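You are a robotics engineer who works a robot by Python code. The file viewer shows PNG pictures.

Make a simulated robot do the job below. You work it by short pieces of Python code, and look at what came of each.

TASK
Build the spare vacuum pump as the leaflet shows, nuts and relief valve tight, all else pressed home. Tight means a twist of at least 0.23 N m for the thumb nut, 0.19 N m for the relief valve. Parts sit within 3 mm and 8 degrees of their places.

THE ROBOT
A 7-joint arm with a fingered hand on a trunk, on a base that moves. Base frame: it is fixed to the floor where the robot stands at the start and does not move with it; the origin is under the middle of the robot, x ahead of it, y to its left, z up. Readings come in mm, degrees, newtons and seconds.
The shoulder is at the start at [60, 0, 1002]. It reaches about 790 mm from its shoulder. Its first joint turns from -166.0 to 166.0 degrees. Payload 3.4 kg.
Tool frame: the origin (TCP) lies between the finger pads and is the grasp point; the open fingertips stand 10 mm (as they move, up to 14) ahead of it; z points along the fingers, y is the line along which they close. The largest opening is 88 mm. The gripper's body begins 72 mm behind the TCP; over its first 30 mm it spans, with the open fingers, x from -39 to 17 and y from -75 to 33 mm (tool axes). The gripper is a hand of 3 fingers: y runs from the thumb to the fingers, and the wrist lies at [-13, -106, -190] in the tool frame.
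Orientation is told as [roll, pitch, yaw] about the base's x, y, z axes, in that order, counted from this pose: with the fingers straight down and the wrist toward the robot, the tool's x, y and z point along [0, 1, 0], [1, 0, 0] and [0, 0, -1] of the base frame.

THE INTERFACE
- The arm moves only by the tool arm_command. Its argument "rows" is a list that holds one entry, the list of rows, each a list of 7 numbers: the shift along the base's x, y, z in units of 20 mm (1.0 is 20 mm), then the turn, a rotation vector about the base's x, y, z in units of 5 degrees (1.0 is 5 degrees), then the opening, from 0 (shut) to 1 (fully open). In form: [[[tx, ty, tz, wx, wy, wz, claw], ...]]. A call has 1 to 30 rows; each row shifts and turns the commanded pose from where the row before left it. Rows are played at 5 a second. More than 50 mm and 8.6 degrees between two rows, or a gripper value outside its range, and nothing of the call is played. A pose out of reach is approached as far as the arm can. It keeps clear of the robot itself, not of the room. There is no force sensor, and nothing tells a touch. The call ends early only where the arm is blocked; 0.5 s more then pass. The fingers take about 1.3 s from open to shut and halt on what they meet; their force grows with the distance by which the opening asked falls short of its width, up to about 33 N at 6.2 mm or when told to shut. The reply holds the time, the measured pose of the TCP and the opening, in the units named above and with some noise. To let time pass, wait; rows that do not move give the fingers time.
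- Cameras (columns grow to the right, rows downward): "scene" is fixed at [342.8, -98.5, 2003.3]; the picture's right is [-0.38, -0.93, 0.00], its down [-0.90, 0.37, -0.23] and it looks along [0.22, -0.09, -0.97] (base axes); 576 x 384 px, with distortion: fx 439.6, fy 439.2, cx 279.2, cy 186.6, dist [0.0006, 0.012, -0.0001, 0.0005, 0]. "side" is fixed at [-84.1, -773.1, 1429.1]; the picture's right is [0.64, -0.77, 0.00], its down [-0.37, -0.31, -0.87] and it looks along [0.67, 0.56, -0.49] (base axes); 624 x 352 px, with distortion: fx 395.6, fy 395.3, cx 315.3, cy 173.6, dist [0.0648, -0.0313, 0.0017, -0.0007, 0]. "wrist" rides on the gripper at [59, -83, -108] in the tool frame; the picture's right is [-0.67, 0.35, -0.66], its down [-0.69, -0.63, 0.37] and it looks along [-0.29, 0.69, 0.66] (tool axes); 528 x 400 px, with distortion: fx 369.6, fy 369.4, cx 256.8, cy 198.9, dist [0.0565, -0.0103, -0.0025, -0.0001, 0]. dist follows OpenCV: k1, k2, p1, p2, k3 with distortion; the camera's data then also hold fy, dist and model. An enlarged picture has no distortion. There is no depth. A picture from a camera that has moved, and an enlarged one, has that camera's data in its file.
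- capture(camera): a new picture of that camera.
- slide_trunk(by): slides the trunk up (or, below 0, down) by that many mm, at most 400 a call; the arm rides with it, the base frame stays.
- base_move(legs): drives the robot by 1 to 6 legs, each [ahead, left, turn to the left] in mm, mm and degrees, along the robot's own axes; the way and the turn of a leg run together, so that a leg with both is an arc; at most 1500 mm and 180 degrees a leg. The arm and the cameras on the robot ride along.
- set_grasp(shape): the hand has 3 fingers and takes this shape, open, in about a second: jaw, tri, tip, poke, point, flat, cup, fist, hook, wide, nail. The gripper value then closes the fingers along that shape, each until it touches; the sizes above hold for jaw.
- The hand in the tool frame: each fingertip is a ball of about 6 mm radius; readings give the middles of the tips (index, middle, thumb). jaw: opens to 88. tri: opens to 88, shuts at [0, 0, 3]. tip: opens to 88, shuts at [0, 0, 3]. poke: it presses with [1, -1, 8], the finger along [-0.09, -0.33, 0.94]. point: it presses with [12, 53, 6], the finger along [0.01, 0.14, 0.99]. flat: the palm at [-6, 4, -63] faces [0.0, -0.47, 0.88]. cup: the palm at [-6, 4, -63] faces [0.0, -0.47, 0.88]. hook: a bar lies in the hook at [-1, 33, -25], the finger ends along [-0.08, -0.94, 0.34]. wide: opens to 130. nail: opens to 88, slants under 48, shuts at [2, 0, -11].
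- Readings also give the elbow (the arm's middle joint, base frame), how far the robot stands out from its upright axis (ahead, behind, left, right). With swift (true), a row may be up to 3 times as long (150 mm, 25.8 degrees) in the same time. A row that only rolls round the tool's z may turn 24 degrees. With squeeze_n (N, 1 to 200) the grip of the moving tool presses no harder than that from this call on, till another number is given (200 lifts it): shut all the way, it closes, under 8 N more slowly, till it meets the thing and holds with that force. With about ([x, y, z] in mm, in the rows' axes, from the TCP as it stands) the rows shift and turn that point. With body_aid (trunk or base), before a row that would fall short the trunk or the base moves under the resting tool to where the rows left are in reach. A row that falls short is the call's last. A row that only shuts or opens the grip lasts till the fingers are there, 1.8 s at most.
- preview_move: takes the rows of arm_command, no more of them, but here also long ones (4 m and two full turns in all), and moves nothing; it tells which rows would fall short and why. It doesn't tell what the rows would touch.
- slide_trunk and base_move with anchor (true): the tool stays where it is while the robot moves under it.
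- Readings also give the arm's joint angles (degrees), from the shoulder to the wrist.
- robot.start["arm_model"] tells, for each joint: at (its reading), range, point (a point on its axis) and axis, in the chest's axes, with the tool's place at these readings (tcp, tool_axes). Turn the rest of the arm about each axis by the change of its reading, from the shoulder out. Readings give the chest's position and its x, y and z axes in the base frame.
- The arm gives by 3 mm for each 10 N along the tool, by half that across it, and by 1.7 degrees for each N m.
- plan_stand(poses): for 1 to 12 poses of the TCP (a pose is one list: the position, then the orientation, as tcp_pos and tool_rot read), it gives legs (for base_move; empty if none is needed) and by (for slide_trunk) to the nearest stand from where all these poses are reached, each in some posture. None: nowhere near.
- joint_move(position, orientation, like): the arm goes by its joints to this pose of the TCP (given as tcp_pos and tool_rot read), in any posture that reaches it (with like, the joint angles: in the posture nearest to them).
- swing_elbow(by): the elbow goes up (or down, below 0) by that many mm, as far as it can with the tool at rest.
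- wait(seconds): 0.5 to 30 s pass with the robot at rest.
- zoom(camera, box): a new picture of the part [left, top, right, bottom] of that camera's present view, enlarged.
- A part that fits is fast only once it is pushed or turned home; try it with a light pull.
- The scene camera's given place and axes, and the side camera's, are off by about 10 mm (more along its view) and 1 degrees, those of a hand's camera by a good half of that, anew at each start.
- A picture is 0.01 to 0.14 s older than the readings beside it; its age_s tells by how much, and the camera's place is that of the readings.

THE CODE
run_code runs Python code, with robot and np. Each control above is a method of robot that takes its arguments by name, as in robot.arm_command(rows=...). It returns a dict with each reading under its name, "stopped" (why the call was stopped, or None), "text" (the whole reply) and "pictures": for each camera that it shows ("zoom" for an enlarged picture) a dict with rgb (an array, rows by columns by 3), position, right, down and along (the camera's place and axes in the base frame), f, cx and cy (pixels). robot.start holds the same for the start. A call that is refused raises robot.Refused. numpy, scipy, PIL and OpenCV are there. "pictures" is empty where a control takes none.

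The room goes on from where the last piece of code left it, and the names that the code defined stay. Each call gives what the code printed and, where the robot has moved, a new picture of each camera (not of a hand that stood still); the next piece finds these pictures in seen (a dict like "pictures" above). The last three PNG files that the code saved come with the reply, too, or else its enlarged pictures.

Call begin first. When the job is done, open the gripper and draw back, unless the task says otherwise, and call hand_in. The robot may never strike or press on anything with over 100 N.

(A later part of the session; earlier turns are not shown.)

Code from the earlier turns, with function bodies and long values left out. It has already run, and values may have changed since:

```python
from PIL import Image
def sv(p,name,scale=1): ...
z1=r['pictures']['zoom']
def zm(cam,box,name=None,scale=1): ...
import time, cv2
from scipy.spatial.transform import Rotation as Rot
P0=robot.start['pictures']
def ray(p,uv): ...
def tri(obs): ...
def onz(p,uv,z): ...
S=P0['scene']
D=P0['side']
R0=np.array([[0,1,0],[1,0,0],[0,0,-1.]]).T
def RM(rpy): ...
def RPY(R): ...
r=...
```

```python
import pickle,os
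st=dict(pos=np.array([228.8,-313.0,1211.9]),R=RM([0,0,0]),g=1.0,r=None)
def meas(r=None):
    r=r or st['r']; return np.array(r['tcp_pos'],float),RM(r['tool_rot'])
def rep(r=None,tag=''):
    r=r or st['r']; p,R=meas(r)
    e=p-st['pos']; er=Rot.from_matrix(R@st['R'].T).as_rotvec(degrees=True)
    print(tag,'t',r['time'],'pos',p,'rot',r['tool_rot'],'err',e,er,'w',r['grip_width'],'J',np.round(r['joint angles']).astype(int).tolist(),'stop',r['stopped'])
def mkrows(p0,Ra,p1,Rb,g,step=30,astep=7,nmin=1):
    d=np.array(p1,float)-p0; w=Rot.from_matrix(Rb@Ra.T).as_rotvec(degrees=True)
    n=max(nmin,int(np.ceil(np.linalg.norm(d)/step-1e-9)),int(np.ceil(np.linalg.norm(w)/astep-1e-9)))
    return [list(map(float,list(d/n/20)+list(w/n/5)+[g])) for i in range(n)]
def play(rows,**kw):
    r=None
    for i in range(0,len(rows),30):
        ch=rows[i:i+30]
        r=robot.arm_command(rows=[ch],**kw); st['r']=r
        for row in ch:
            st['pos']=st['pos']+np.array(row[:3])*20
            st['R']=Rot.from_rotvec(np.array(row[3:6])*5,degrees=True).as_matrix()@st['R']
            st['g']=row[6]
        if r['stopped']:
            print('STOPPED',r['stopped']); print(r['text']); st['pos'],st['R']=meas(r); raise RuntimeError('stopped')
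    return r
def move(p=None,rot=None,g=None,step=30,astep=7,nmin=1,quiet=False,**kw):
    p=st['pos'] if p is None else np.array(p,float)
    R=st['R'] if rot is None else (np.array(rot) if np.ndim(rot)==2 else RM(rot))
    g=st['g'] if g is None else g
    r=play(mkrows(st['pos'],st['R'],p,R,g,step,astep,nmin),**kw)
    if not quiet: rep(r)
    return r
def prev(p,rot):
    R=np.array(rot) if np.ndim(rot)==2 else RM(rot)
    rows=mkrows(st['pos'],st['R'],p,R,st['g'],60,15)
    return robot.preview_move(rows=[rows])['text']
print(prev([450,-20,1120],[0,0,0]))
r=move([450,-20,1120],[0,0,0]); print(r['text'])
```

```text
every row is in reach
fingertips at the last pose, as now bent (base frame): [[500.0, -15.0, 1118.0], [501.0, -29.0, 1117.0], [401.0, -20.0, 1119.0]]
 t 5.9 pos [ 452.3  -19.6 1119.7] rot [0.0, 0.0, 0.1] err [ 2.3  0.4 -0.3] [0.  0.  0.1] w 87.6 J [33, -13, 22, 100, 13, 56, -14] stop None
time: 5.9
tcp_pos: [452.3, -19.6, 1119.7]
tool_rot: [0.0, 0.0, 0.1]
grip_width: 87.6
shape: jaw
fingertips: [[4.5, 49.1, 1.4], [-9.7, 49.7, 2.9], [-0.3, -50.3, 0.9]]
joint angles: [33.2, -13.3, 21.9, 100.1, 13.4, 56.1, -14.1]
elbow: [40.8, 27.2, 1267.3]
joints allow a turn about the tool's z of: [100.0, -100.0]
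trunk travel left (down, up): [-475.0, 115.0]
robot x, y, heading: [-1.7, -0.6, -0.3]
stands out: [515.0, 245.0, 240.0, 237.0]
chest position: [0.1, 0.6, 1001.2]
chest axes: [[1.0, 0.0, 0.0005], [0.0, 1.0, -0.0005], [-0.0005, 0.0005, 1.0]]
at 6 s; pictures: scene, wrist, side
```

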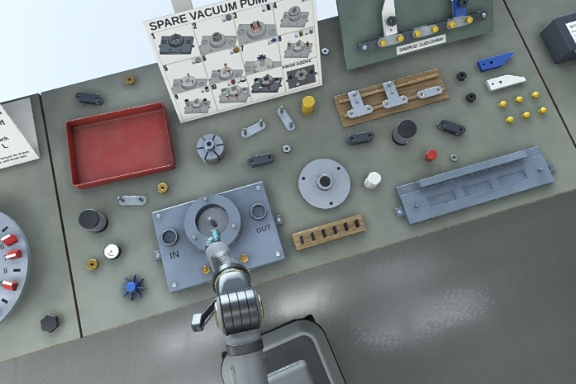

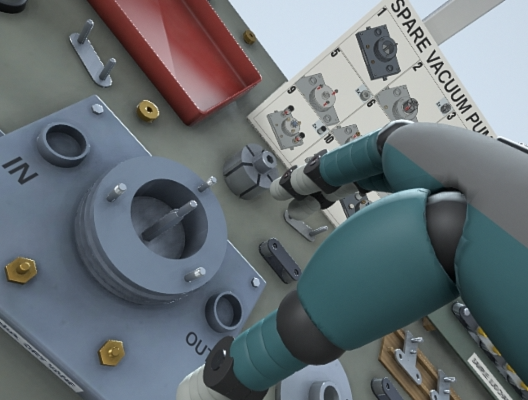

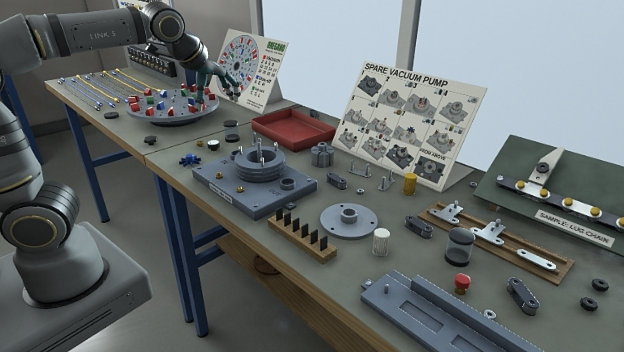

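```python
def camR(p): return np.array([p['right'],p['down'],p['along']],float).T
SZ=dict(wrist=(528,400),scene=(576,384),side=(624,352))
def hires(cam,box=None,s=3):
    """mosaic of zoom tiles as one pinhole picture"""
    W,H=SZ[cam]; box=box or [0,0,W,H]
    l,t,r_,b=box; tw,th=W/s,H/s
    nx=max(1,int(np.ceil((r_-l-8*0)/(tw-6)-0.15))); ny=max(1,int(np.ceil((b-t)/(th-6)-0.15)))
    xs=np.linspace(l,r_-tw,nx) if nx>1 else [(l+r_)/2-tw/2]; ys=np.linspace(t,b-th,ny) if ny>1 else [(t+b)/2-th/2]
    tiles=[]
    for y in ys:
        for x in xs:
            x=min(max(0,x),W-tw); y=min(max(0,y),H-th)
            tiles.append(zm(cam,[round(x),round(y),round(x)+int(tw),round(y)+int(th)]))
    f=tiles[0]['f']
    x0=min(-p['cx']/p['f'] for p in tiles); x1=max((W-1-p['cx'])/p['f'] for p in tiles)
    y0=min(-p['cy']/p['f'] for p in tiles); y1=max((p['rgb'].shape[0]-1-p['cy'])/p['f'] for p in tiles)
    w,h=int((x1-x0)*f)+1,int((y1-y0)*f)+1; cx,cy=-x0*f,-y0*f
    acc=np.zeros((h,w,3),np.float32); wt=np.zeros((h,w),np.float32)
    for p in tiles:
        k=f/p['f']; M=np.array([[k,0,cx-k*p['cx']],[0,k,cy-k*p['cy']]])
        m=np.ones(p['rgb'].shape[:2],np.float32); 
        acc_=cv2.warpAffine(p['rgb'].astype(np.float32),M,(w,h),flags=cv2.INTER_CUBIC,borderMode=cv2.BORDER_REPLICATE)
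        m=cv2.warpAffine(m,M,(w,h)); acc+=acc_*m[...,None]; wt+=m
    out=dict(tiles[0]); out.update(rgb=np.clip(acc/np.maximum(wt,1e-3)[...,None],0,255).astype(np.uint8),f=f,cx=cx,cy=cy,cam=cam)
    out['tcp'],out['R']=meas(); out['J']=st['r']['joint angles']
    return out
t=time.time(); h=hires('wrist'); print(time.time()-t,h['rgb'].shape,h['f'],h['cx'],h['cy']); sv(h,'z1.png')
print(h['R'].T@(h['position']-h['tcp']), (h['R'].T@camR(h)).T.tolist())
print('platform',tri([(S,(305,360)),(D,(143,279))]))
print('leg foot',onz(D,(202,335),0), 'shelf', [onz(D,(214,243),z) for z in (200,250,300,350)])
```

```text
8.006707906723022 (1207, 1585, 3) 1126.5 771.5406898410132 598.8476019722098
[  58.85  -84.1  -108.7 ] [[-0.6696070534576685, 0.34723184467980345, -0.6566], [-0.6856034114810803, -0.6288975609473332, 0.3666], [-0.28561448990964083, 0.6956025683920781, 0.6592]]
platform (array([167.07, -97.19, 830.2 ]), [2.23, 2.23])
leg foot [501.9  335.25   0.  ] shelf [array([774.65, 571.46, 200.  ]), array([739.71, 516.76, 250.  ]), array([704.78, 462.06, 300.  ]), array([669.84, 407.37, 350.  ])]
at 6 s; pictures: z1.png
```

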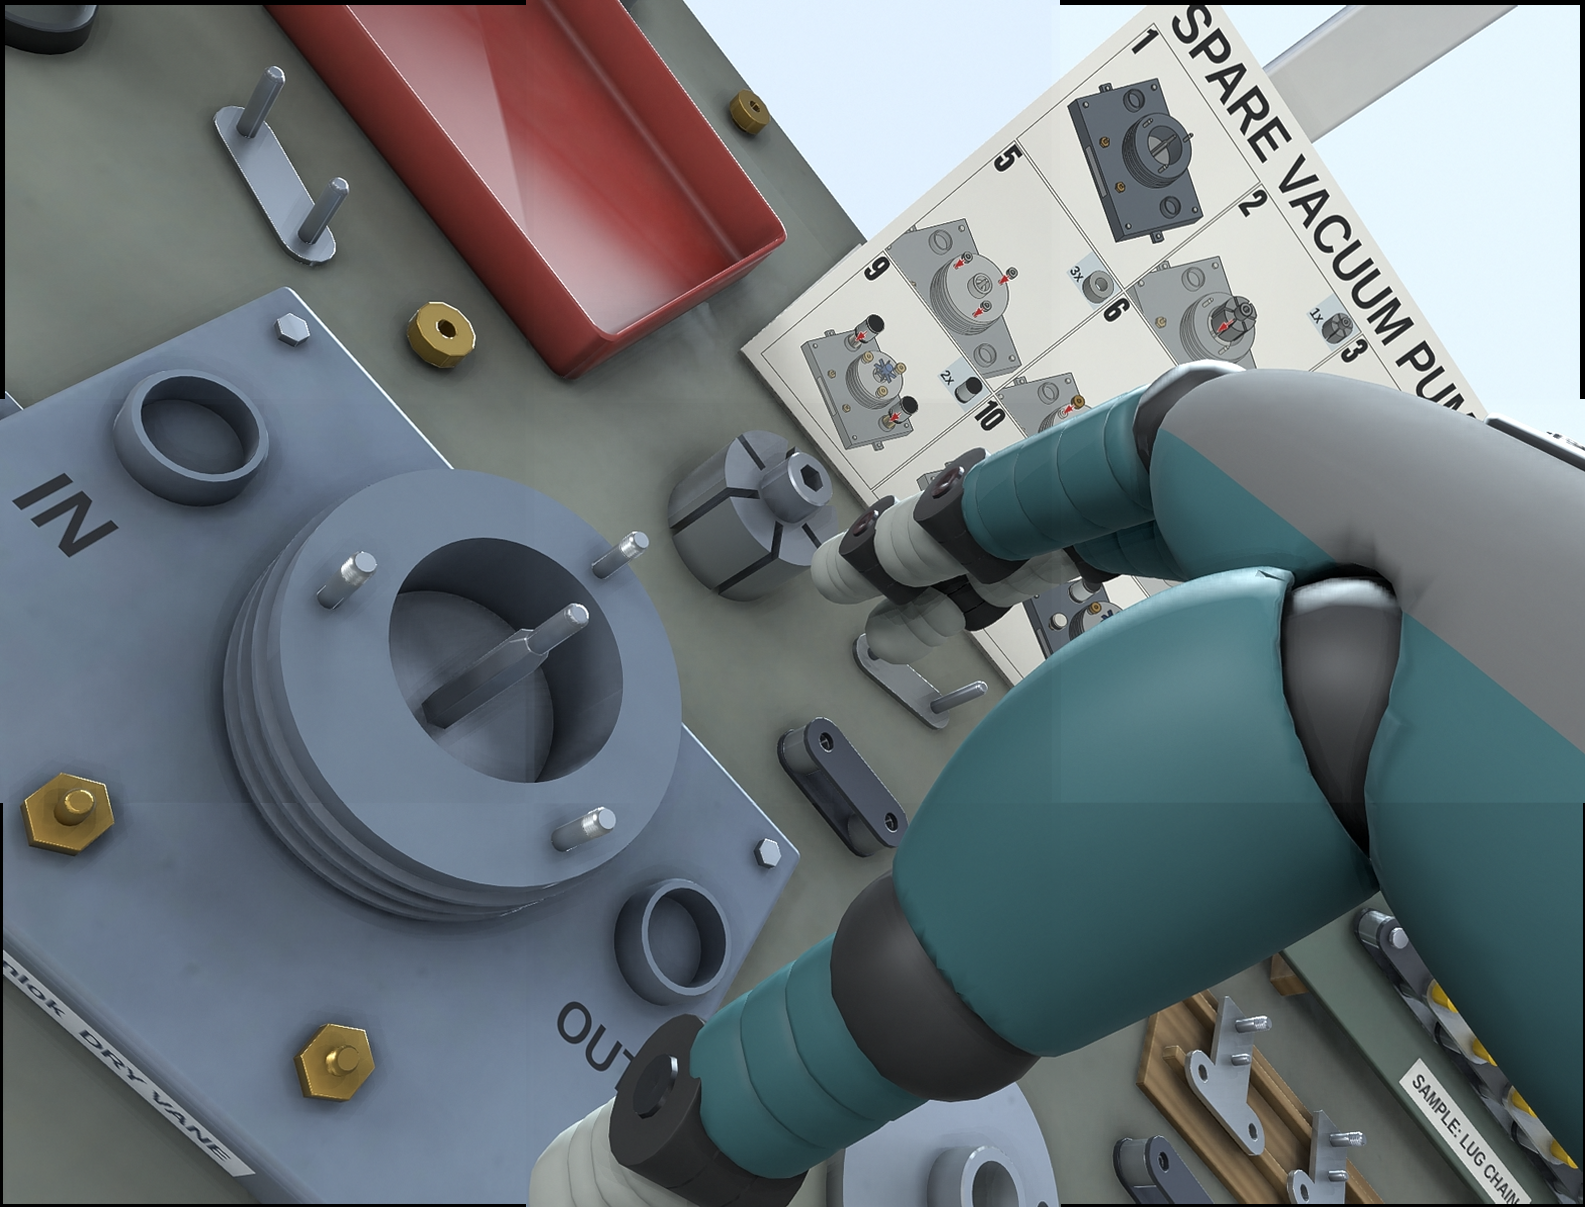

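```python
V=[h]
def sync(r):
    st['r']=r; st['pos'],st['R']=meas(r)
r=robot.base_move(legs=[[100,0,0]]); print(r['text']); sync(r)
V.append(hires('wrist'))
CT=np.array([59,-83,-108.]); CR=h['R'].T@camR(h)
def viewpose(target,rot,dist,uv=(170,170)):
    R=RM(rot); d=np.array([(uv[0]-256.8)/369.6,(uv[1]-198.9)/369.6,1]); d/=np.linalg.norm(d)
    c=np.array(target)-dist*(R@CR@d)
    return c-R@CT
T=[570,-20,920]
cands=[([0,0,-40],300),([0,0,-80],300),([0,25,-30],290),([0,25,20],290),([0,0,40],300),([0,0,80],300),([20,0,0],300),([-20,10,0],300),([0,-15,0],320),([0,0,0],270)]
for rot,d in cands:
    p=viewpose(T,rot,d); print(rot,p,prev(p,rot).split('\n')[0])
```

```text
time: 7.5
tcp_pos: [551.8, -19.3, 1120.5]
tool_rot: [0.0, 0.0, 0.2]
grip_width: 87.6
shape: jaw
fingertips: [[4.5, 49.1, 1.4], [-9.7, 49.7, 2.9], [-0.3, -50.3, 0.9]]
joint angles: [33.3, -13.2, 21.9, 100.0, 13.4, 56.1, -14.1]
elbow: [143.9, 26.1, 1263.3]
trunk travel left (down, up): [-475.0, 115.0]
robot x, y, heading: [102.9, -0.6, -0.1]
stands out: [515.0, 245.0, 240.0, 238.0]
chest position: [100.1, 0.8, 1001.6]
chest axes: [[1.0, 0.0018, 0.0006], [-0.0018, 1.0, -0.0005], [-0.0006, 0.0005, 1.0]]
[0, 0, -40] [ 461.7    22.28 1040.52] every row is in reach
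[0, 0, -80] [ 514.21   82.   1040.52] every row is in reach
[0, 25, -30] [ 510.95  -29.74 1066.15] every row is in reach
[0, 25, 20] [ 539.5   -71.49 1066.15] every row is in reach
[0, 0, 40] [ 509.56 -119.32 1040.52] every row is in reach
[0, 0, 80] [ 587.54 -134.93 1040.52] every row is in reach
[20, 0, 0] [ 459.86  -96.21 1020.52] every row is in reach
[-20, 10, 0] [ 483.41  -13.77 1063.2 ] every row is in reach
[0, -15, 0] [ 416.04  -55.78 1019.29] would fall short: row 3 (row 3: joint 4 at its end (1 is at the shoulder); short by 19.0 mm and 2.0 degrees; the last pose is in reach with the trunk moved by -50.0 mm; with body_aid the robot looks for a place from which the rows are in reach)
[0, 0, 0] [ 479.17  -59.41 1017.67] every row is in reach
at 7 s; pictures: scene, wrist, side, 051_zoom.png, 052_zoom.png, 053_zoom.png
```

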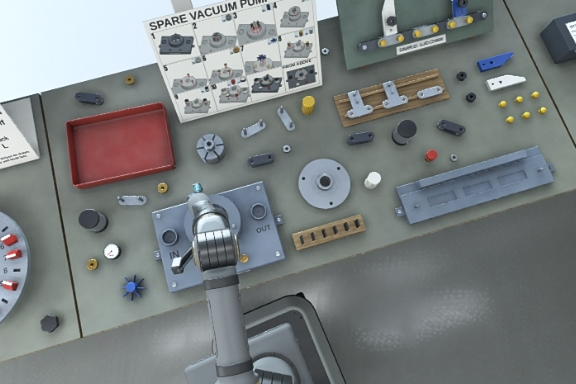

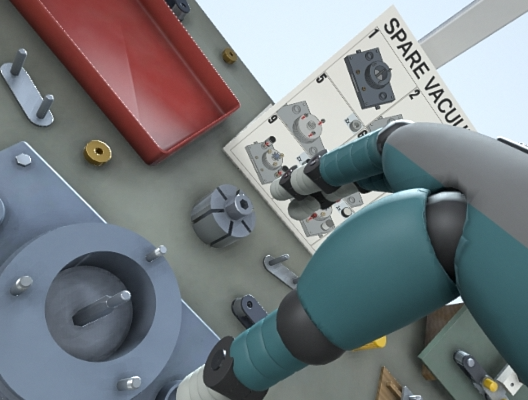

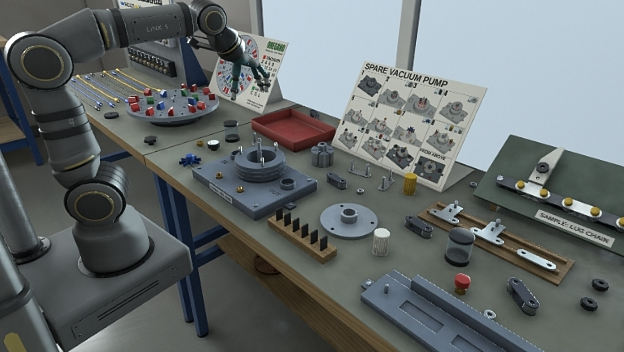

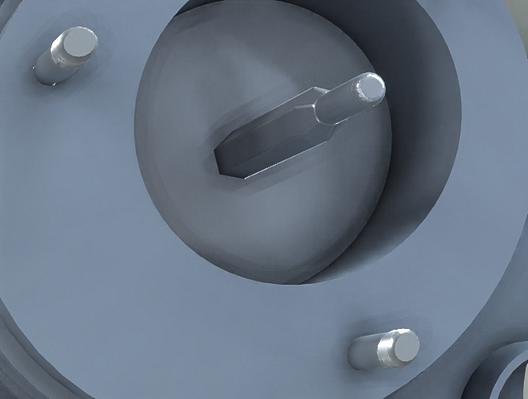

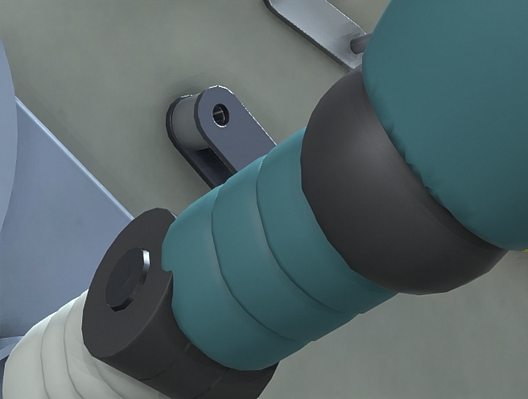

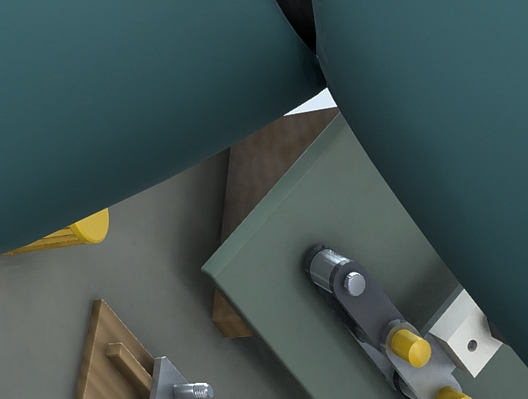

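```python
cands=[([0,0,-40],310),([0,0,-80],310),([0,25,-30],290),([0,25,20],290),([0,0,40],310),([0,0,80],310),([20,0,0],330),([-20,10,0],300),([0,0,0],290)]
for rot,d in cands:
    p=viewpose(T,rot,d); move(p,rot); st['r']=robot.wait(seconds=0.5)
    V.append(hires('wrist')); v=V[-1]
    print('   cam in tool',v['R'].T@(v['position']-v['tcp']),Rot.from_matrix(v['R'].T@camR(v)@CR.T).as_rotvec(degrees=True))
def sheet(ims,name,cols=3,w=520):
    ims=[np.array(Image.fromarray(i['rgb'] if isinstance(i,dict) else i).resize((w,int(w*(i['rgb'] if isinstance(i,dict) else i).shape[0]/(i['rgb'] if isinstance(i,dict) else i).shape[1])),Image.LANCZOS)) for i in ims]
    hh=max(i.shape[0] for i in ims); rows=(len(ims)+cols-1)//cols
    o=np.zeros((rows*hh,cols*w,3),np.uint8)
    for k,i in enumerate(ims): o[k//cols*hh:k//cols*hh+i.shape[0],k%cols*w:k%cols*w+w]=i
    Image.fromarray(o).save(name)
sheet(V[2:],'z1.png')
```

```text
t 9.8 pos [ 455.    26.9 1046. ] rot [-0.1, 0.0, -40.2] err [-2.23 -0.07 -2.14] [-0.08  0.06 -0.2 ] w 87.6 J [26, -35, 33, 126, -9, 58, 50] stop None
   cam in tool [  57.91  -82.81 -110.06] [ 0.14 -0.03  0.01]
 t 12.0 pos [ 513.1   88.1 1046.4] rot [-0.1, -0.2, -80.1] err [-0.7  -0.37 -1.74] [-0.21  0.06 -0.1 ] w 87.6 J [85, -20, 102, 94, -18, 88, 99] stop None
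   cam in tool [  56.78  -83.71 -108.49] [-0.07  0.05  0.07]
 t 14.7 pos [ 511.1  -30.3 1065.9] rot [0.2, 24.8, -29.9] err [ 0.15 -0.56 -0.25] [ 0.06 -0.26  0.02] w 87.6 J [52, -4, 44, 96, -2, 76, 22] stop None
   cam in tool [  58.4   -82.84 -108.68] [ 0.11 -0.06  0.09]
 t 17.3 pos [ 539.6  -71.  1065.4] rot [0.0, 24.8, 20.0] err [ 0.1   0.49 -0.75] [ 0.07 -0.19  0.  ] w 87.6 J [51, 10, 43, 84, -1, 78, -29] stop None
   cam in tool [  57.59  -85.32 -108.79] [ 0.05 -0.05 -0.07]
 t 19.3 pos [ 503.6 -122.4 1046.6] rot [-0.2, -0.4, 40.0] err [-0.56  0.5  -1.54] [ 0.1  -0.43 -0.  ] w 87.6 J [68, -2, 30, 103, 39, 74, -87] stop None
   cam in tool [  59.17  -84.37 -109.9 ] [ 0.21  0.07 -0.14]
 t 21.6 pos [ 584.5 -141.3 1048.1] rot [-0.2, 0.0, 80.0] err [-1.21 -0.15 -0.04] [-0.03 -0.2   0.  ] w 87.6 J [51, 39, 38, 54, 14, 99, -96] stop None
   cam in tool [  59.83  -84.13 -108.41] [ 0.02  0.11 -0.08]
 t 25.0 pos [ 440.6 -100.5 1041.7] rot [20.2, -0.2, 0.0] err [ 0.05  1.48 -1.04] [ 0.2 -0.2  0. ] w 87.6 J [80, -24, 27, 125, 54, 75, -62] stop None
   cam in tool [  58.81  -84.49 -108.3 ] [ 0.16 -0.05 -0.09]
 t 27.2 pos [ 483.4  -13.6 1060.4] rot [-20.1, 9.7, -0.2] err [-0.01  0.17 -2.8 ] [-0.1  -0.3  -0.18] w 87.6 J [79, -52, 51, 117, 40, 67, -43] stop None
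   cam in tool [  58.76  -84.8  -110.56] [0.25 0.08 0.02]
 t 29.0 pos [ 466.7  -57.7 1031.3] rot [0.0, 0.0, -0.3] err [ 0.4   0.26 -1.61] [ 0.  -0.  -0.3] w 87.6 J [74, -41, 36, 130, 53, 61, -56] stop None
   cam in tool [  59.66  -83.71 -108.8 ] [-0.01 -0.15  0.05]
at 30 s; pictures: scene, wrist, side, z1.png
```

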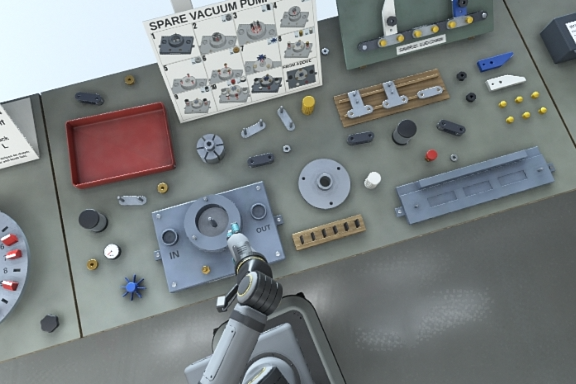

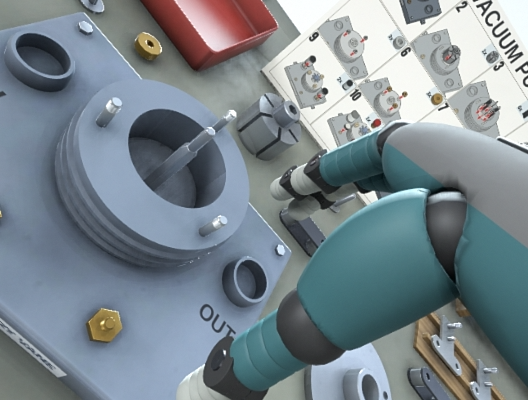

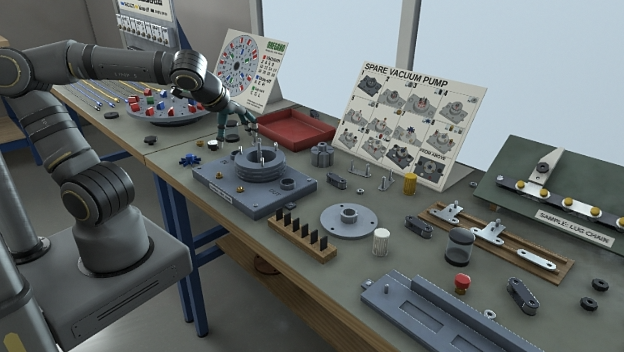

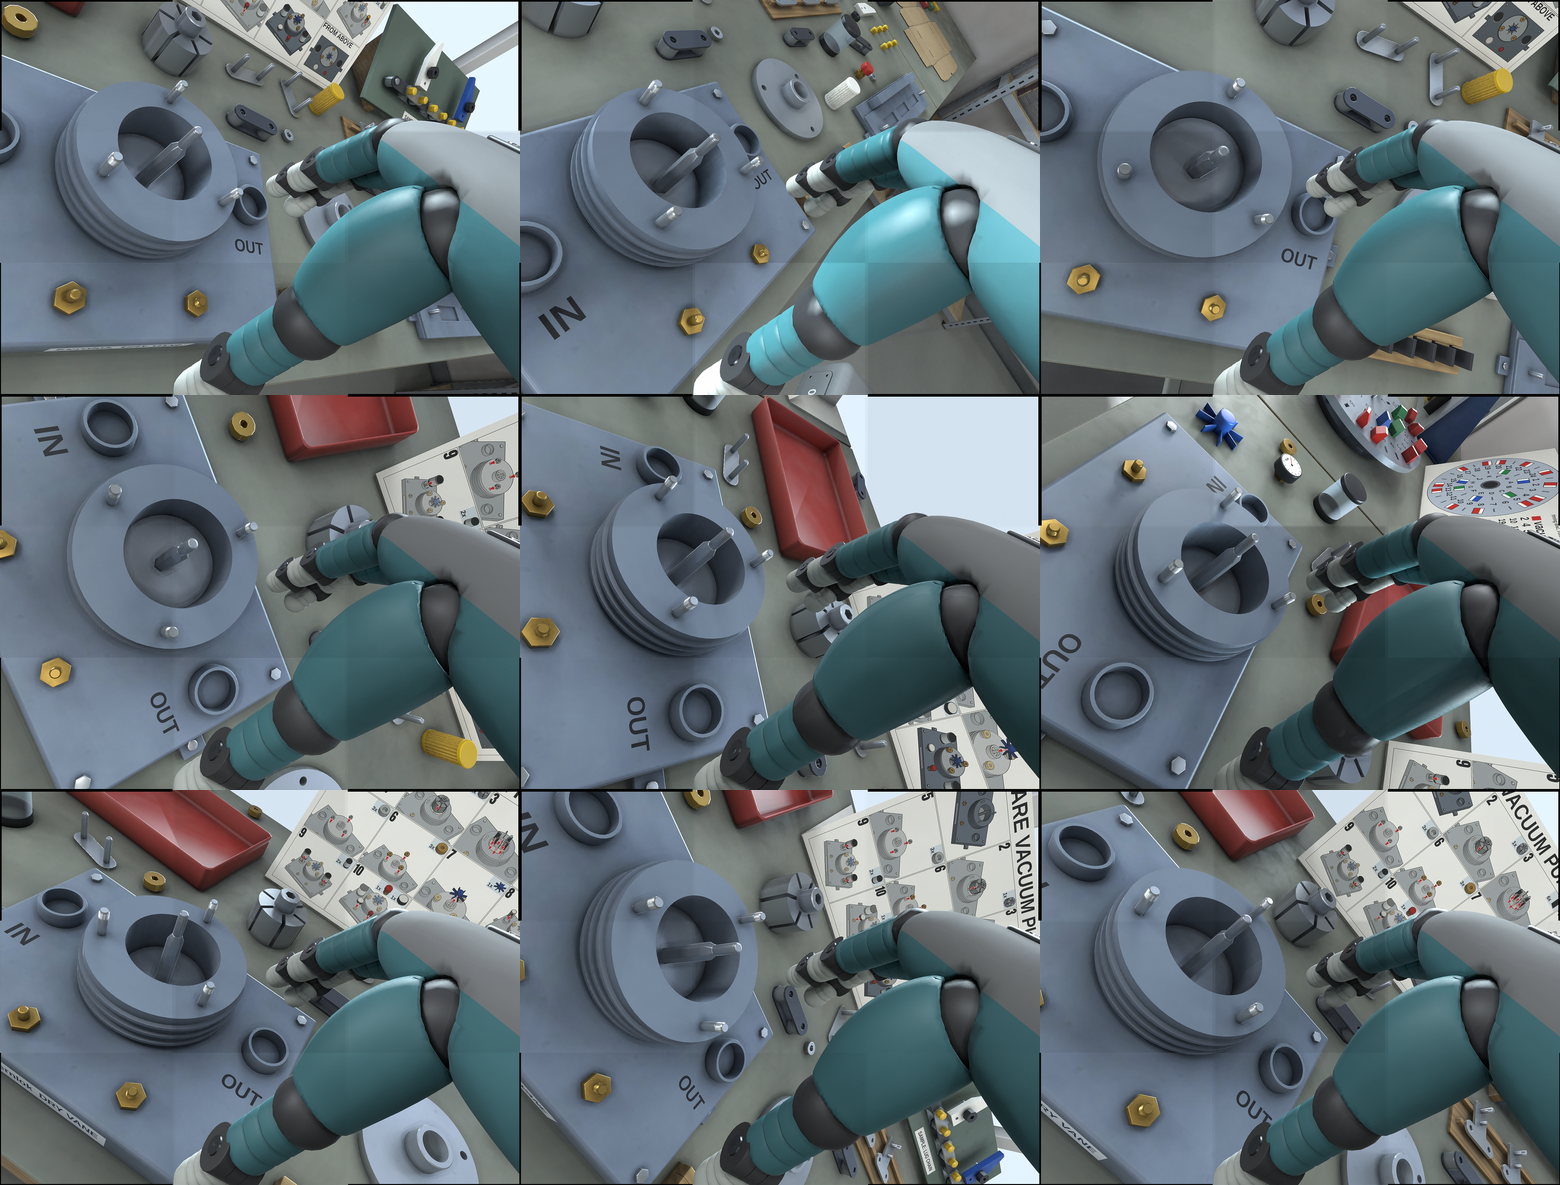

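```python
from scipy.optimize import least_squares
ob={0:dict(sh=(575,615),sb=(637,543),sl=(363,565),sr=(602,821),BL=(293,328),BR=(769,851),nl=(78,803),nr=(343,1058))}
raw={2:dict(sh=(197,130),sb=(183,85),sl=(117,158),sr=(238,192),BR=(254,160),nl=(73,294),nr=(200,301)),
3:dict(sh=(713,143),sb=(654,85),sl=(675,211),sr=(756,162),nl=(698,318),nr=(764,252),BR=(717,94),FR=(806,225)),
4:dict(sh=(1224,151),sb=(1240,83),sl=(1124,171),sr=(1267,218),nl=(1083,279),nr=(1215,308)),
5:dict(sh=(193,544),sb=(252,527),sl=(116,491),sr=(172,632),nr=(55,673),BR=(275,673),BL=(172,401),FR=(84,782)),
6:dict(sh=(728,532),sb=(768,555),sl=(672,481),sr=(692,602),nl=(541,498),nr=(542,631),BL=(710,474),BR=(760,719)),
7:dict(sh=(1253,538),sb=(1290,597),sl=(1237,498),sr=(1177,565),nl=(1137,464),nr=(1054,531),BR=(1178,765)),
8:dict(sh=(184,914),sb=(213,904),sl=(104,914),sr=(209,986),nl=(23,1013),nr=(131,1093),BL=(97,877),BR=(302,1020)),
9:dict(sh=(737,946),sb=(760,916),sl=(657,903),sr=(722,1027),nr=(599,1087),BR=(765,1032)),
10:dict(sh=(1240,916),sb=(1268,902),sl=(1153,891),sr=(1256,1009),nr=(1145,1108),BL=(1126,819),BR=(1321,1040))}
for k,d in raw.items():
    ox,oy=(k-2)%3*520,(k-2)//3*395
    ob[k]={n:((u-ox+.5)*1585/520-.5,(v-oy+.5)*1207/395-.5) for n,(u,v) in d.items()}
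names=['sh','sb','sl','sr','BL','BR','FR','nl','nr']
X0={n:tri([(V[k],ob[k][n]) for k in ob if n in ob[k]]) for n in names}
for n in names: print(n,X0[n])
def pj(c,Rc,p,X):
    q=(np.asarray(X,float)-c)@Rc
    return np.stack([p['f']*q[...,0]/q[...,2]+p['cx'],p['f']*q[...,1]/q[...,2]+p['cy']],-1)
def pose(v,he,mode):
    dR=Rot.from_rotvec(he[3:6],degrees=True).as_matrix()
    if mode=='cam':
        Rc=camR(v); return v['position']+Rc@he[:3],Rc@dR
    Rc=v['R']@CR; return v['tcp']+v['R']@CT+Rc@he[:3],Rc@dR
for mode in ('cam','tcp'):
    def res(x):
        X=dict(zip(names,x[6:].reshape(-1,3))); o=[]
        for k in ob:
            c,Rc=pose(V[k],x[:6],mode)
            for n,uv in ob[k].items(): o+=list(pj(c,Rc,V[k],X[n])-uv)
        return np.array(o)
    s=least_squares(res,np.r_[np.zeros(6),np.concatenate([X0[n][0] for n in names])],loss='soft_l1',f_scale=3)
    print(mode,s.x[:6],np.sqrt(np.mean(s.fun**2))); print(dict(zip(names,s.x[6:].reshape(-1,3))))
    if mode=='cam': he0=s.x[:6]; LM=dict(zip(names,s.x[6:].reshape(-1,3)))
```

```text
sh (array([573.98, -18.17, 969.78]), [2.13, 1.5, 8.63, 2.35, 2.77, 1.44, 3.68, 2.09, 2.59, 3.78])
sb (array([631.42, -25.55, 949.84]), [1.89, 2.3, 5.62, 1.09, 1.75, 1.45, 4.02, 3.48, 1.7, 1.22])
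sl (array([551.48,  33.14, 948.91]), [1.98, 2.4, 5.97, 3.13, 1.26, 2.12, 6.63, 3.44, 1.78, 2.24])
sr (array([539.85, -65.38, 951.25]), [2.23, 2.57, 7.65, 0.99, 2.14, 2.28, 4.66, 1.88, 1.51, 0.14])
BL (array([652.3 , 106.63, 882.23]), [0.56, 0.1, 3.44, 3.95, 0.25])
BR (array([ 620.56, -159.78,  888.43]), [1.29, 4.5, 9.5, 2.71, 4.2, 5.63, 2.72, 2.1, 5.6])
FR (array([ 439.21, -142.77,  881.82]), [5.86, 5.86])
nl (array([474.64,  41.35, 894.28]), [2.53, 2.23, 6.22, 1.52, 3.63, 5.43, 2.95])
nr (array([464.4 , -57.87, 892.21]), [1.88, 3.25, 7.31, 2.42, 2.21, 2.43, 6.83, 2.12, 0.39, 1.45])
cam [ -2.84   0.63 -12.34   0.2    0.17   1.86] 4.210262978164028
{'sh': array([574.87, -14.91, 970.27]), 'sb': array([634.52, -23.29, 949.88]), 'sl': array([551.34,  40.02, 951.  ]), 'sr': array([538.04, -62.53, 950.1 ]), 'BL': array([656.43, 114.53, 885.54]), 'BR': array([ 620.48, -161.88,  883.33]), 'FR': array([ 435.24, -138.68,  881.47]), 'nl': array([473.65,  50.73, 893.43]), 'nr': array([460.13, -51.73, 888.38])}
tcp [-0.24  0.6  -8.03  0.44 -0.38  1.23] 3.6396897618442066
{'sh': array([576.02, -13.99, 969.89]), 'sb': array([634.98, -21.65, 949.52]), 'sl': array([552.42,  39.57, 950.91]), 'sr': array([540.34, -61.52, 950.18]), 'BL': array([655.44, 114.95, 884.89]), 'BR': array([ 623.53, -158.42,  882.97]), 'FR': array([ 440.3 , -136.07,  882.95]), 'nl': array([475.47,  49.1 , 893.86]), 'nr': array([463.58, -52.01, 889.09])}
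at 30 s; pictures: none, as the robot has not moved
```

```python
HE=s.x[:6].copy(); MODE='tcp'
def campose(v):
    if 'c' in v: return v['c'],v['Rc']
    if v.get('cam','wrist')=='wrist': return pose(v,HE,MODE)
    return FIX[v['cam']]
def proj(v,X):
    c,Rc=campose(v); return pj(c,Rc,v,X)
def vray(v,uv):
    c,Rc=campose(v); d=Rc@np.array([(uv[0]-v['cx'])/v['f'],(uv[1]-v['cy'])/v['f'],1]); return c,d/np.linalg.norm(d)
def vz(v,uv,z):
    o,d=vray(v,uv); return o+d*(z-o[2])/d[2]
def vtri(obs):
    A=np.zeros((3,3));b=np.zeros(3);rs=[vray(p,uv) for p,uv in obs]
    for o,d in rs:
        M=np.eye(3)-np.outer(d,d);A+=M;b+=M@o
    X=np.linalg.solve(A,b)
    return X,[round(float(np.linalg.norm(np.cross(X-o,d))),2) for o,d in rs]
def ortho(v,c,half,res=6,grid=None):
    """top view of plane z=c[2]; up=+x, left=+y"""
    n=int(2*half*res); a=(np.arange(n)-(n-1)/2)/res
    X=np.zeros((n,n,3)); X[...,0]=c[0]-a[:,None]; X[...,1]=c[1]-a[None,:]; X[...,2]=c[2]
    uv=proj(v,X).astype(np.float32)
    im=cv2.remap(v['rgb'],uv[...,0],uv[...,1],cv2.INTER_CUBIC)
    if grid:
        im=np.ascontiguousarray(im); ov=im.copy()
        for ax in (0,1):
            for t in np.arange(np.ceil((c[ax]-half)/grid)*grid,c[ax]+half,grid):
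                k=int(round((c[ax]-t)*res+(n-1)/2))
                if ax==0: cv2.line(ov,(0,k),(n,k),(255,255,0),1); cv2.putText(im,'%g'%t,(2,k-2),0,.4,(255,0,0),1)
                else: cv2.line(ov,(k,0),(k,n),(255,255,0),1); cv2.putText(im,'%g'%t,(k+2,12),0,.4,(255,0,0),1)
        im=cv2.addWeighted(im,.75,ov,.25,0)
    return im
print(vtri([(V[0],(333,597)),(V[6],((660-520)*3.048,(499-395)*3.056))]))
sheet([ortho(V[k],[576,-14,929],70,5,10) for k in (0,3,5,7)],'z1.png',2,700)
sheet([ortho(V[k],[580,-15,893],150,2.5,20) for k in (0,7)],'z2.png',2,750)
```

```text
(array([553.21,  39.05, 927.44]), [0.08, 0.08])
at 30 s; pictures: z1.png, z2.png
```

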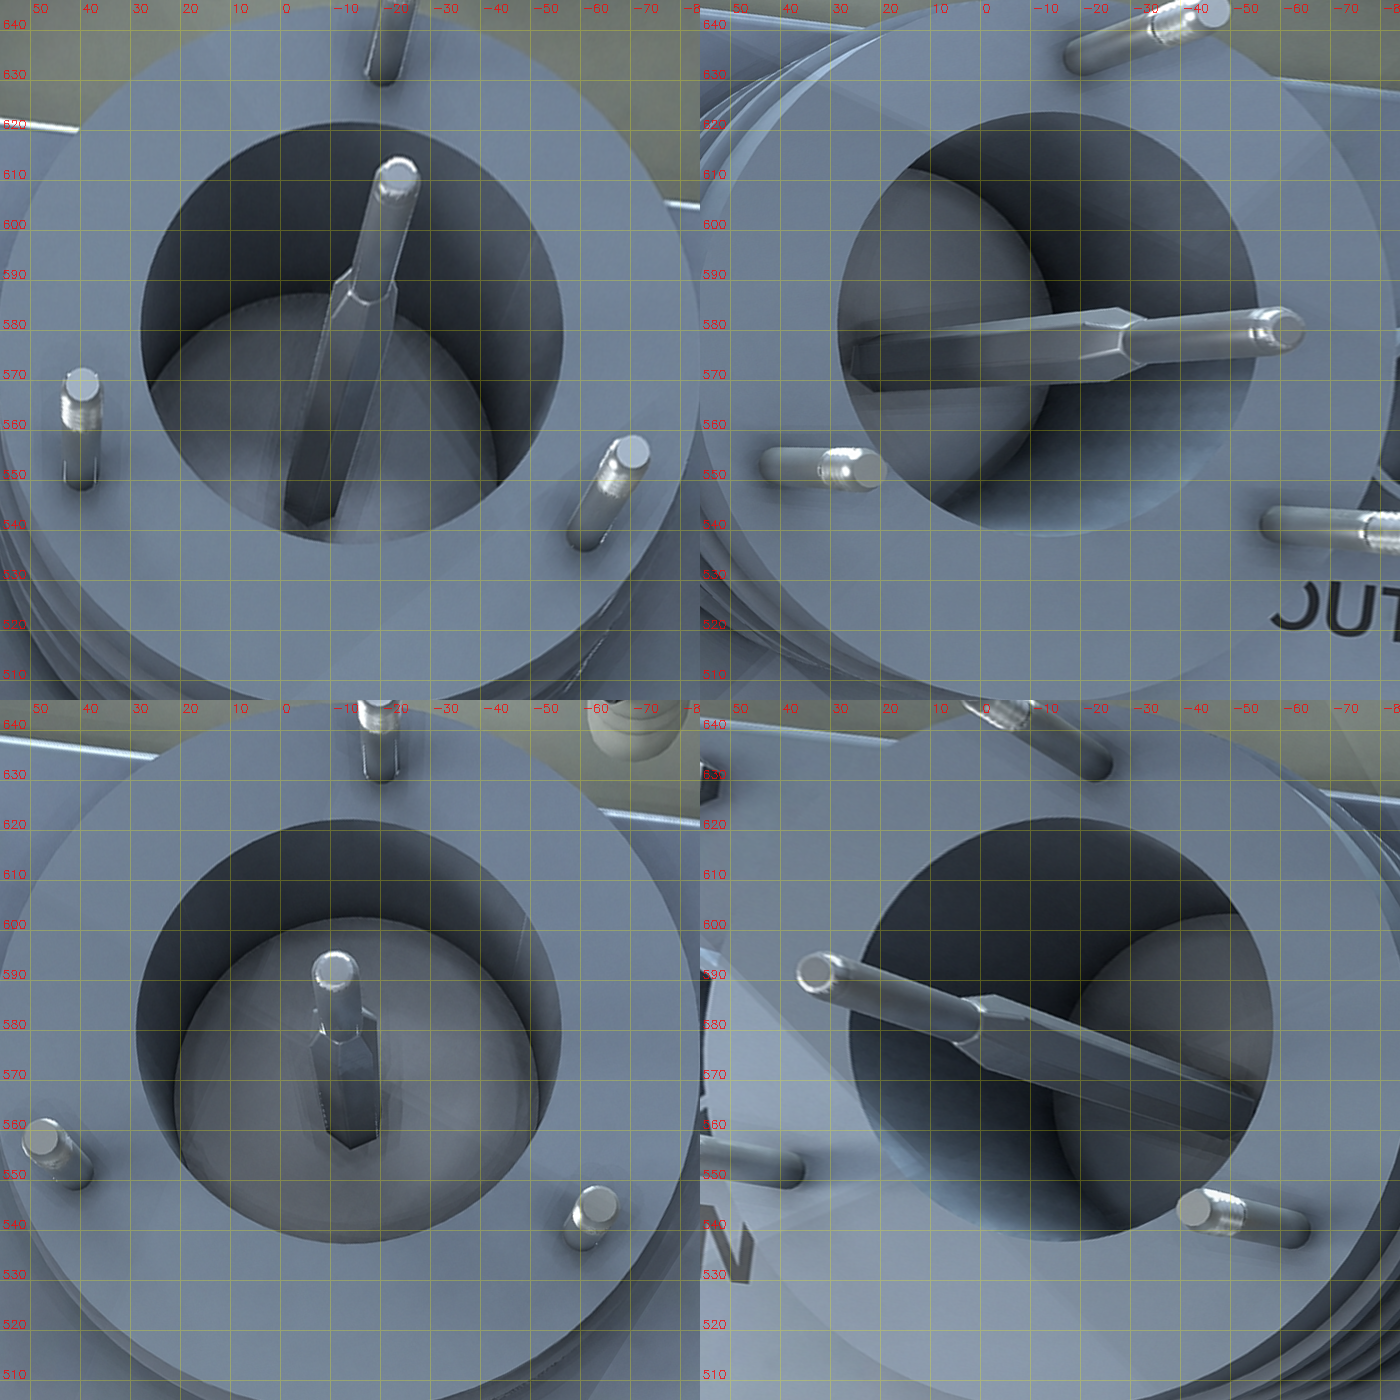

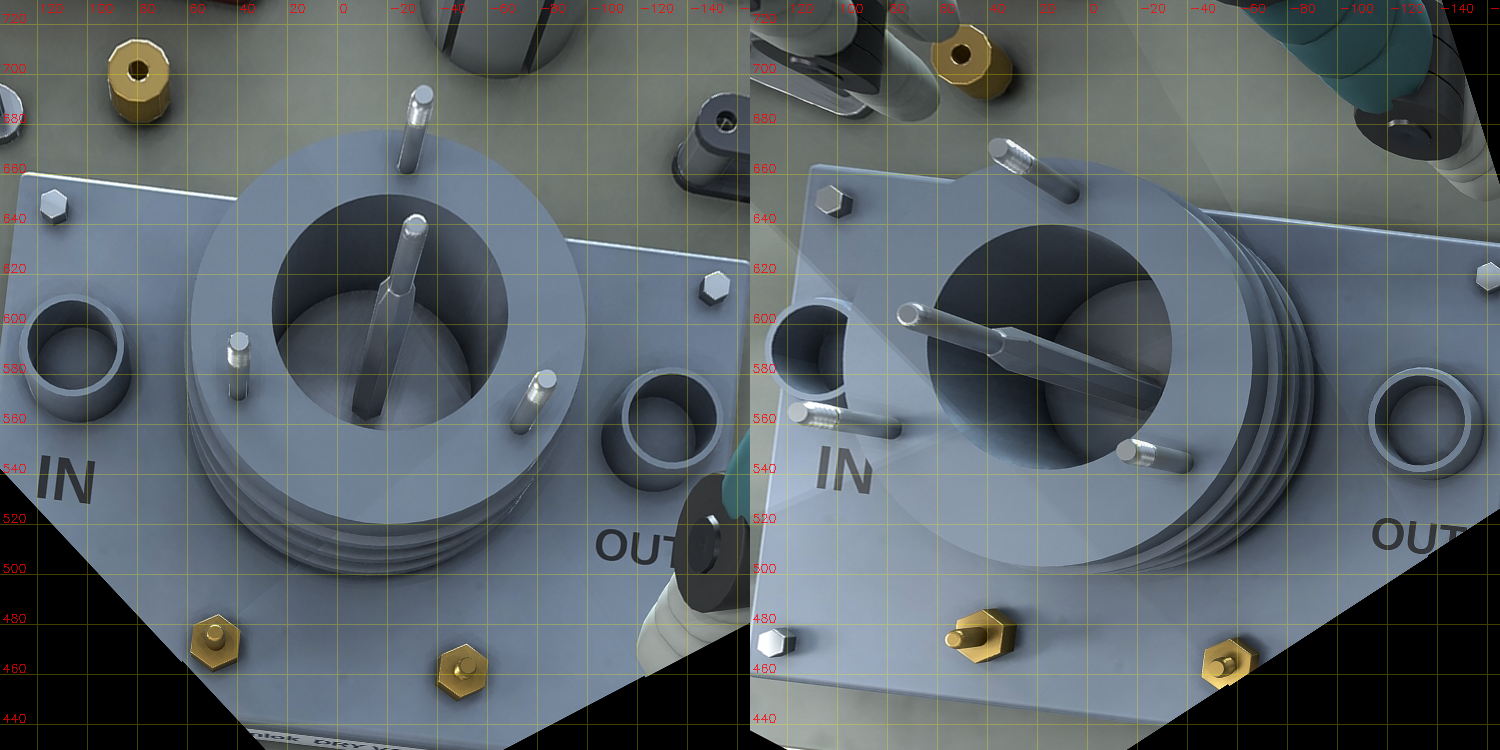

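```python
from scipy.ndimage import map_coordinates,gaussian_filter
HP=np.array([(170,400),(173,375),(200,355),(228,330),(275,296),(294,280),(300,248),(318,230),(282,224),(264,185),(282,164),(318,146),(378,121),(400,113),(528,135),(528,400)],float)
HPn=(HP-[256.8,198.9])/369.6
def inhand(v,uv):
    poly=(HPn*v['f']+[v['cx'],v['cy']]).astype(np.float32)
    return np.array([cv2.pointPolygonTest(poly,(float(a),float(b)),True)>-4 for a,b in uv])
def gray(v):
    if 'g' not in v: v['g']=gaussian_filter(np.log(v['rgb'].astype(np.float32).mean(2)+15),0.9)
    return v['g']
def circ(c,r,n=72,a0=0,a1=360):
    a=np.radians(np.linspace(a0,a1,n,endpoint=False)); e=np.c_[np.cos(a),np.sin(a),0*a]
    return np.asarray(c,float)+r*e, np.c_[-np.sin(a),np.cos(a),0*a]
def edges(v,X,Tn,win,thr=0.012,pol=0,mask=True):
    uv=proj(v,X); t=proj(v,X+0.05*Tn)-uv; t/=np.linalg.norm(t,axis=1)[:,None]+1e-12; nr=np.c_[t[:,1],-t[:,0]]
    s=np.arange(-win-1,win+1.01,0.25); g=gray(v)
    prof=0
    for o in (-1.5,0,1.5):
        P=uv[:,None]+s[None,:,None]*nr[:,None]+o*t[:,None]
        prof=prof+map_coordinates(g,[P[...,1],P[...,0]],order=1,mode='nearest')/3
    d=(prof[:,4:]-prof[:,:-4]); ss=s[2:-2]
    d=np.abs(d) if pol==0 else d*pol
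    k=np.argmax(d*(1-0.3*(ss/win)**2),1); i=np.arange(len(X)); k=np.clip(k,2,len(ss)-3)
    a,b,c_=d[i,k-2],d[i,k],d[i,k+2]; off=ss[k]+0.5*np.clip(0.5*(a-c_)/np.minimum(a-2*b+c_,-1e-9),-1,1)
    H,W=g.shape
    ok=(b>thr)&(uv[:,0]>win+8)&(uv[:,0]<W-win-8)&(uv[:,1]>win+8)&(uv[:,1]<H-win-8)&(np.abs(off)<win-0.3)
    if mask: ok&=~inhand(v,uv)
    return uv+off[:,None]*nr,nr,ok
C=dict(bore=[580,-14,928.5,42.3],outer=[576,-14,928.5,71],inI=[590,107,893,17.5],inO=[590,107,893,20.5],outI=[562,-134,893,17.5],outO=[562,-134,893,20.5])
for n in ('sb','sl','sr','sh'): C[n]=list(s.x[6:].reshape(-1,3)[names.index(n)])+[3.1]
cn=list(C); NP=dict(bore=90,outer=90,inI=40,inO=40,outI=40,outO=40,sb=14,sl=14,sr=14,sh=14)
def vpose(v,he,d,mode):
    c,Rc=pose(v,he,mode); return c+d[:3],Rot.from_rotvec(d[3:],degrees=True).as_matrix()@Rc
x=np.r_[HE,np.concatenate([C[n] for n in cn]),np.zeros(6*len(V))]; nc=4*len(cn)
def runba(x,mode,wins,sp=0.7,sr=0.15):
  for win in wins:
    O=[]
    for k,v in enumerate(V):
        v['c'],v['Rc']=vpose(v,x[:6],x[6+nc+6*k:12+nc+6*k],mode)
        for j,n in enumerate(cn):
            q=x[6+4*j:10+4*j]; X,Tn=circ(q[:3],q[3],NP[n]); e,nr,ok=edges(v,X,Tn,win if q[3]>5 else min(win,5))
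            O.append((k,j,(X-q[:3])[ok]/q[3],e[ok],nr[ok]))
    def res(x):
        ps=[vpose(v,x[:6],x[6+nc+6*k:12+nc+6*k],mode) for k,v in enumerate(V)]; o=[]
        for k,j,E,e,nr in O:
            q=x[6+4*j:10+4*j]; r=((pj(*ps[k],V[k],q[:3]+q[3]*E)-e)*nr).sum(1)
            sc=max(0.6,win/5); o.append(np.sign(r)*np.sqrt(np.log1p((r/sc)**2))*0.7)
        o.append((x[6+nc:].reshape(-1,6)/np.array([sp]*3+[sr]*3)).ravel())
        return np.concatenate(o)
    so=least_squares(res,x,max_nfev=12); x=so.x
    print(mode,win,x[:6],'cost',so.cost,'prior',(so.fun[-6*len(V):]**2).sum(),len(so.fun))
  return x
t=time.time(); x=runba(x,'tcp',[9,7,5,3]); print(time.time()-t)
print({n:x[6+4*j:10+4*j] for j,n in enumerate(cn)}); print(x[6+nc:].reshape(-1,6)); xt=x
def overlay(v,curves,box=None,sc=1):
    im=v['rgb'].copy()
    if box is None:
        al=np.concatenate([proj(v,X) for X in curves]); box=[al[:,0].min()-30,al[:,1].min()-30,al[:,0].max()+30,al[:,1].max()+30]
    l,t,r_,b=[int(a) for a in box]; l=max(l,0);t=max(t,0); im=im[t:b,l:r_]
    im=np.ascontiguousarray(cv2.resize(im,None,fx=sc,fy=sc,interpolation=cv2.INTER_CUBIC))
    for X in curves:
        for u in (proj(v,X)-[l,t]+.5)*sc-.5: cv2.circle(im,(int(u[0]*8),int(u[1]*8)),8,(255,0,0),-1,cv2.LINE_AA,3)
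    return im
sheet([overlay(V[k],[circ(x[6+4*j:9+4*j],x[9+4*j],NP[n])[0] for j,n in enumerate(cn)]) for k in (0,5)],'z1.png',2,800)
```

```text
tcp 9 [-1.7   1.29 -4.31  0.77 -0.13  0.55] cost 384.1637494661262 prior 8.756912258953987 3538
tcp 7 [-1.94  1.79 -3.34  0.86 -0.15  0.46] cost 305.6907641510025 prior 14.792795155184239 3734
tcp 5 [-1.81  1.81 -3.26  0.89 -0.16  0.4 ] cost 314.00937324800213 prior 16.944234914802276 3783
tcp 3 [-1.79  1.79 -3.38  0.88 -0.16  0.4 ] cost 305.05874039127247 prior 21.67892295344505 3688
27.787010431289673
{'bore': array([580.17, -15.12, 928.03,  42.03]), 'outer': array([575.18, -14.61, 928.04,  70.13]), 'inI': array([587.35, 103.01, 897.17,  17.41]), 'inO': array([585.97, 102.53, 897.14,  18.7 ]), 'outI': array([ 563.  , -132.32,  897.1 ,   17.43]), 'outO': array([ 561.67, -132.3 ,  896.85,   18.73]), 'sb': array([633.08, -20.58, 953.56,   2.97]), 'sl': array([551.55,  38.51, 953.54,   3.  ]), 'sr': array([541.19, -61.67, 953.48,   3.02]), 'sh': array([575.54, -14.39, 971.54,   3.34])}
[[-1.13  0.51 -0.18 -0.    0.01 -0.09]
 [ 0.63  0.3  -1.11  0.02 -0.02 -0.06]
 [ 0.73 -1.01  0.4   0.04 -0.    0.01]
 [-0.55  0.14  0.13 -0.09 -0.06 -0.03]
 [ 0.45  0.27 -0.56  0.02  0.05  0.03]
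 [ 0.03 -1.02  0.26 -0.01 -0.03  0.04]
 [ 0.08 -0.57  0.76 -0.03  0.06  0.04]
 [ 0.07  0.14 -0.43  0.04  0.04  0.06]
 [ 0.13  0.26  0.16 -0.02  0.01  0.01]
 [-0.11  0.45  0.6  -0.01  0.06  0.  ]
 [-0.31  0.53 -0.03 -0.09 -0.06 -0.01]]
at 30 s; pictures: z1.png
```

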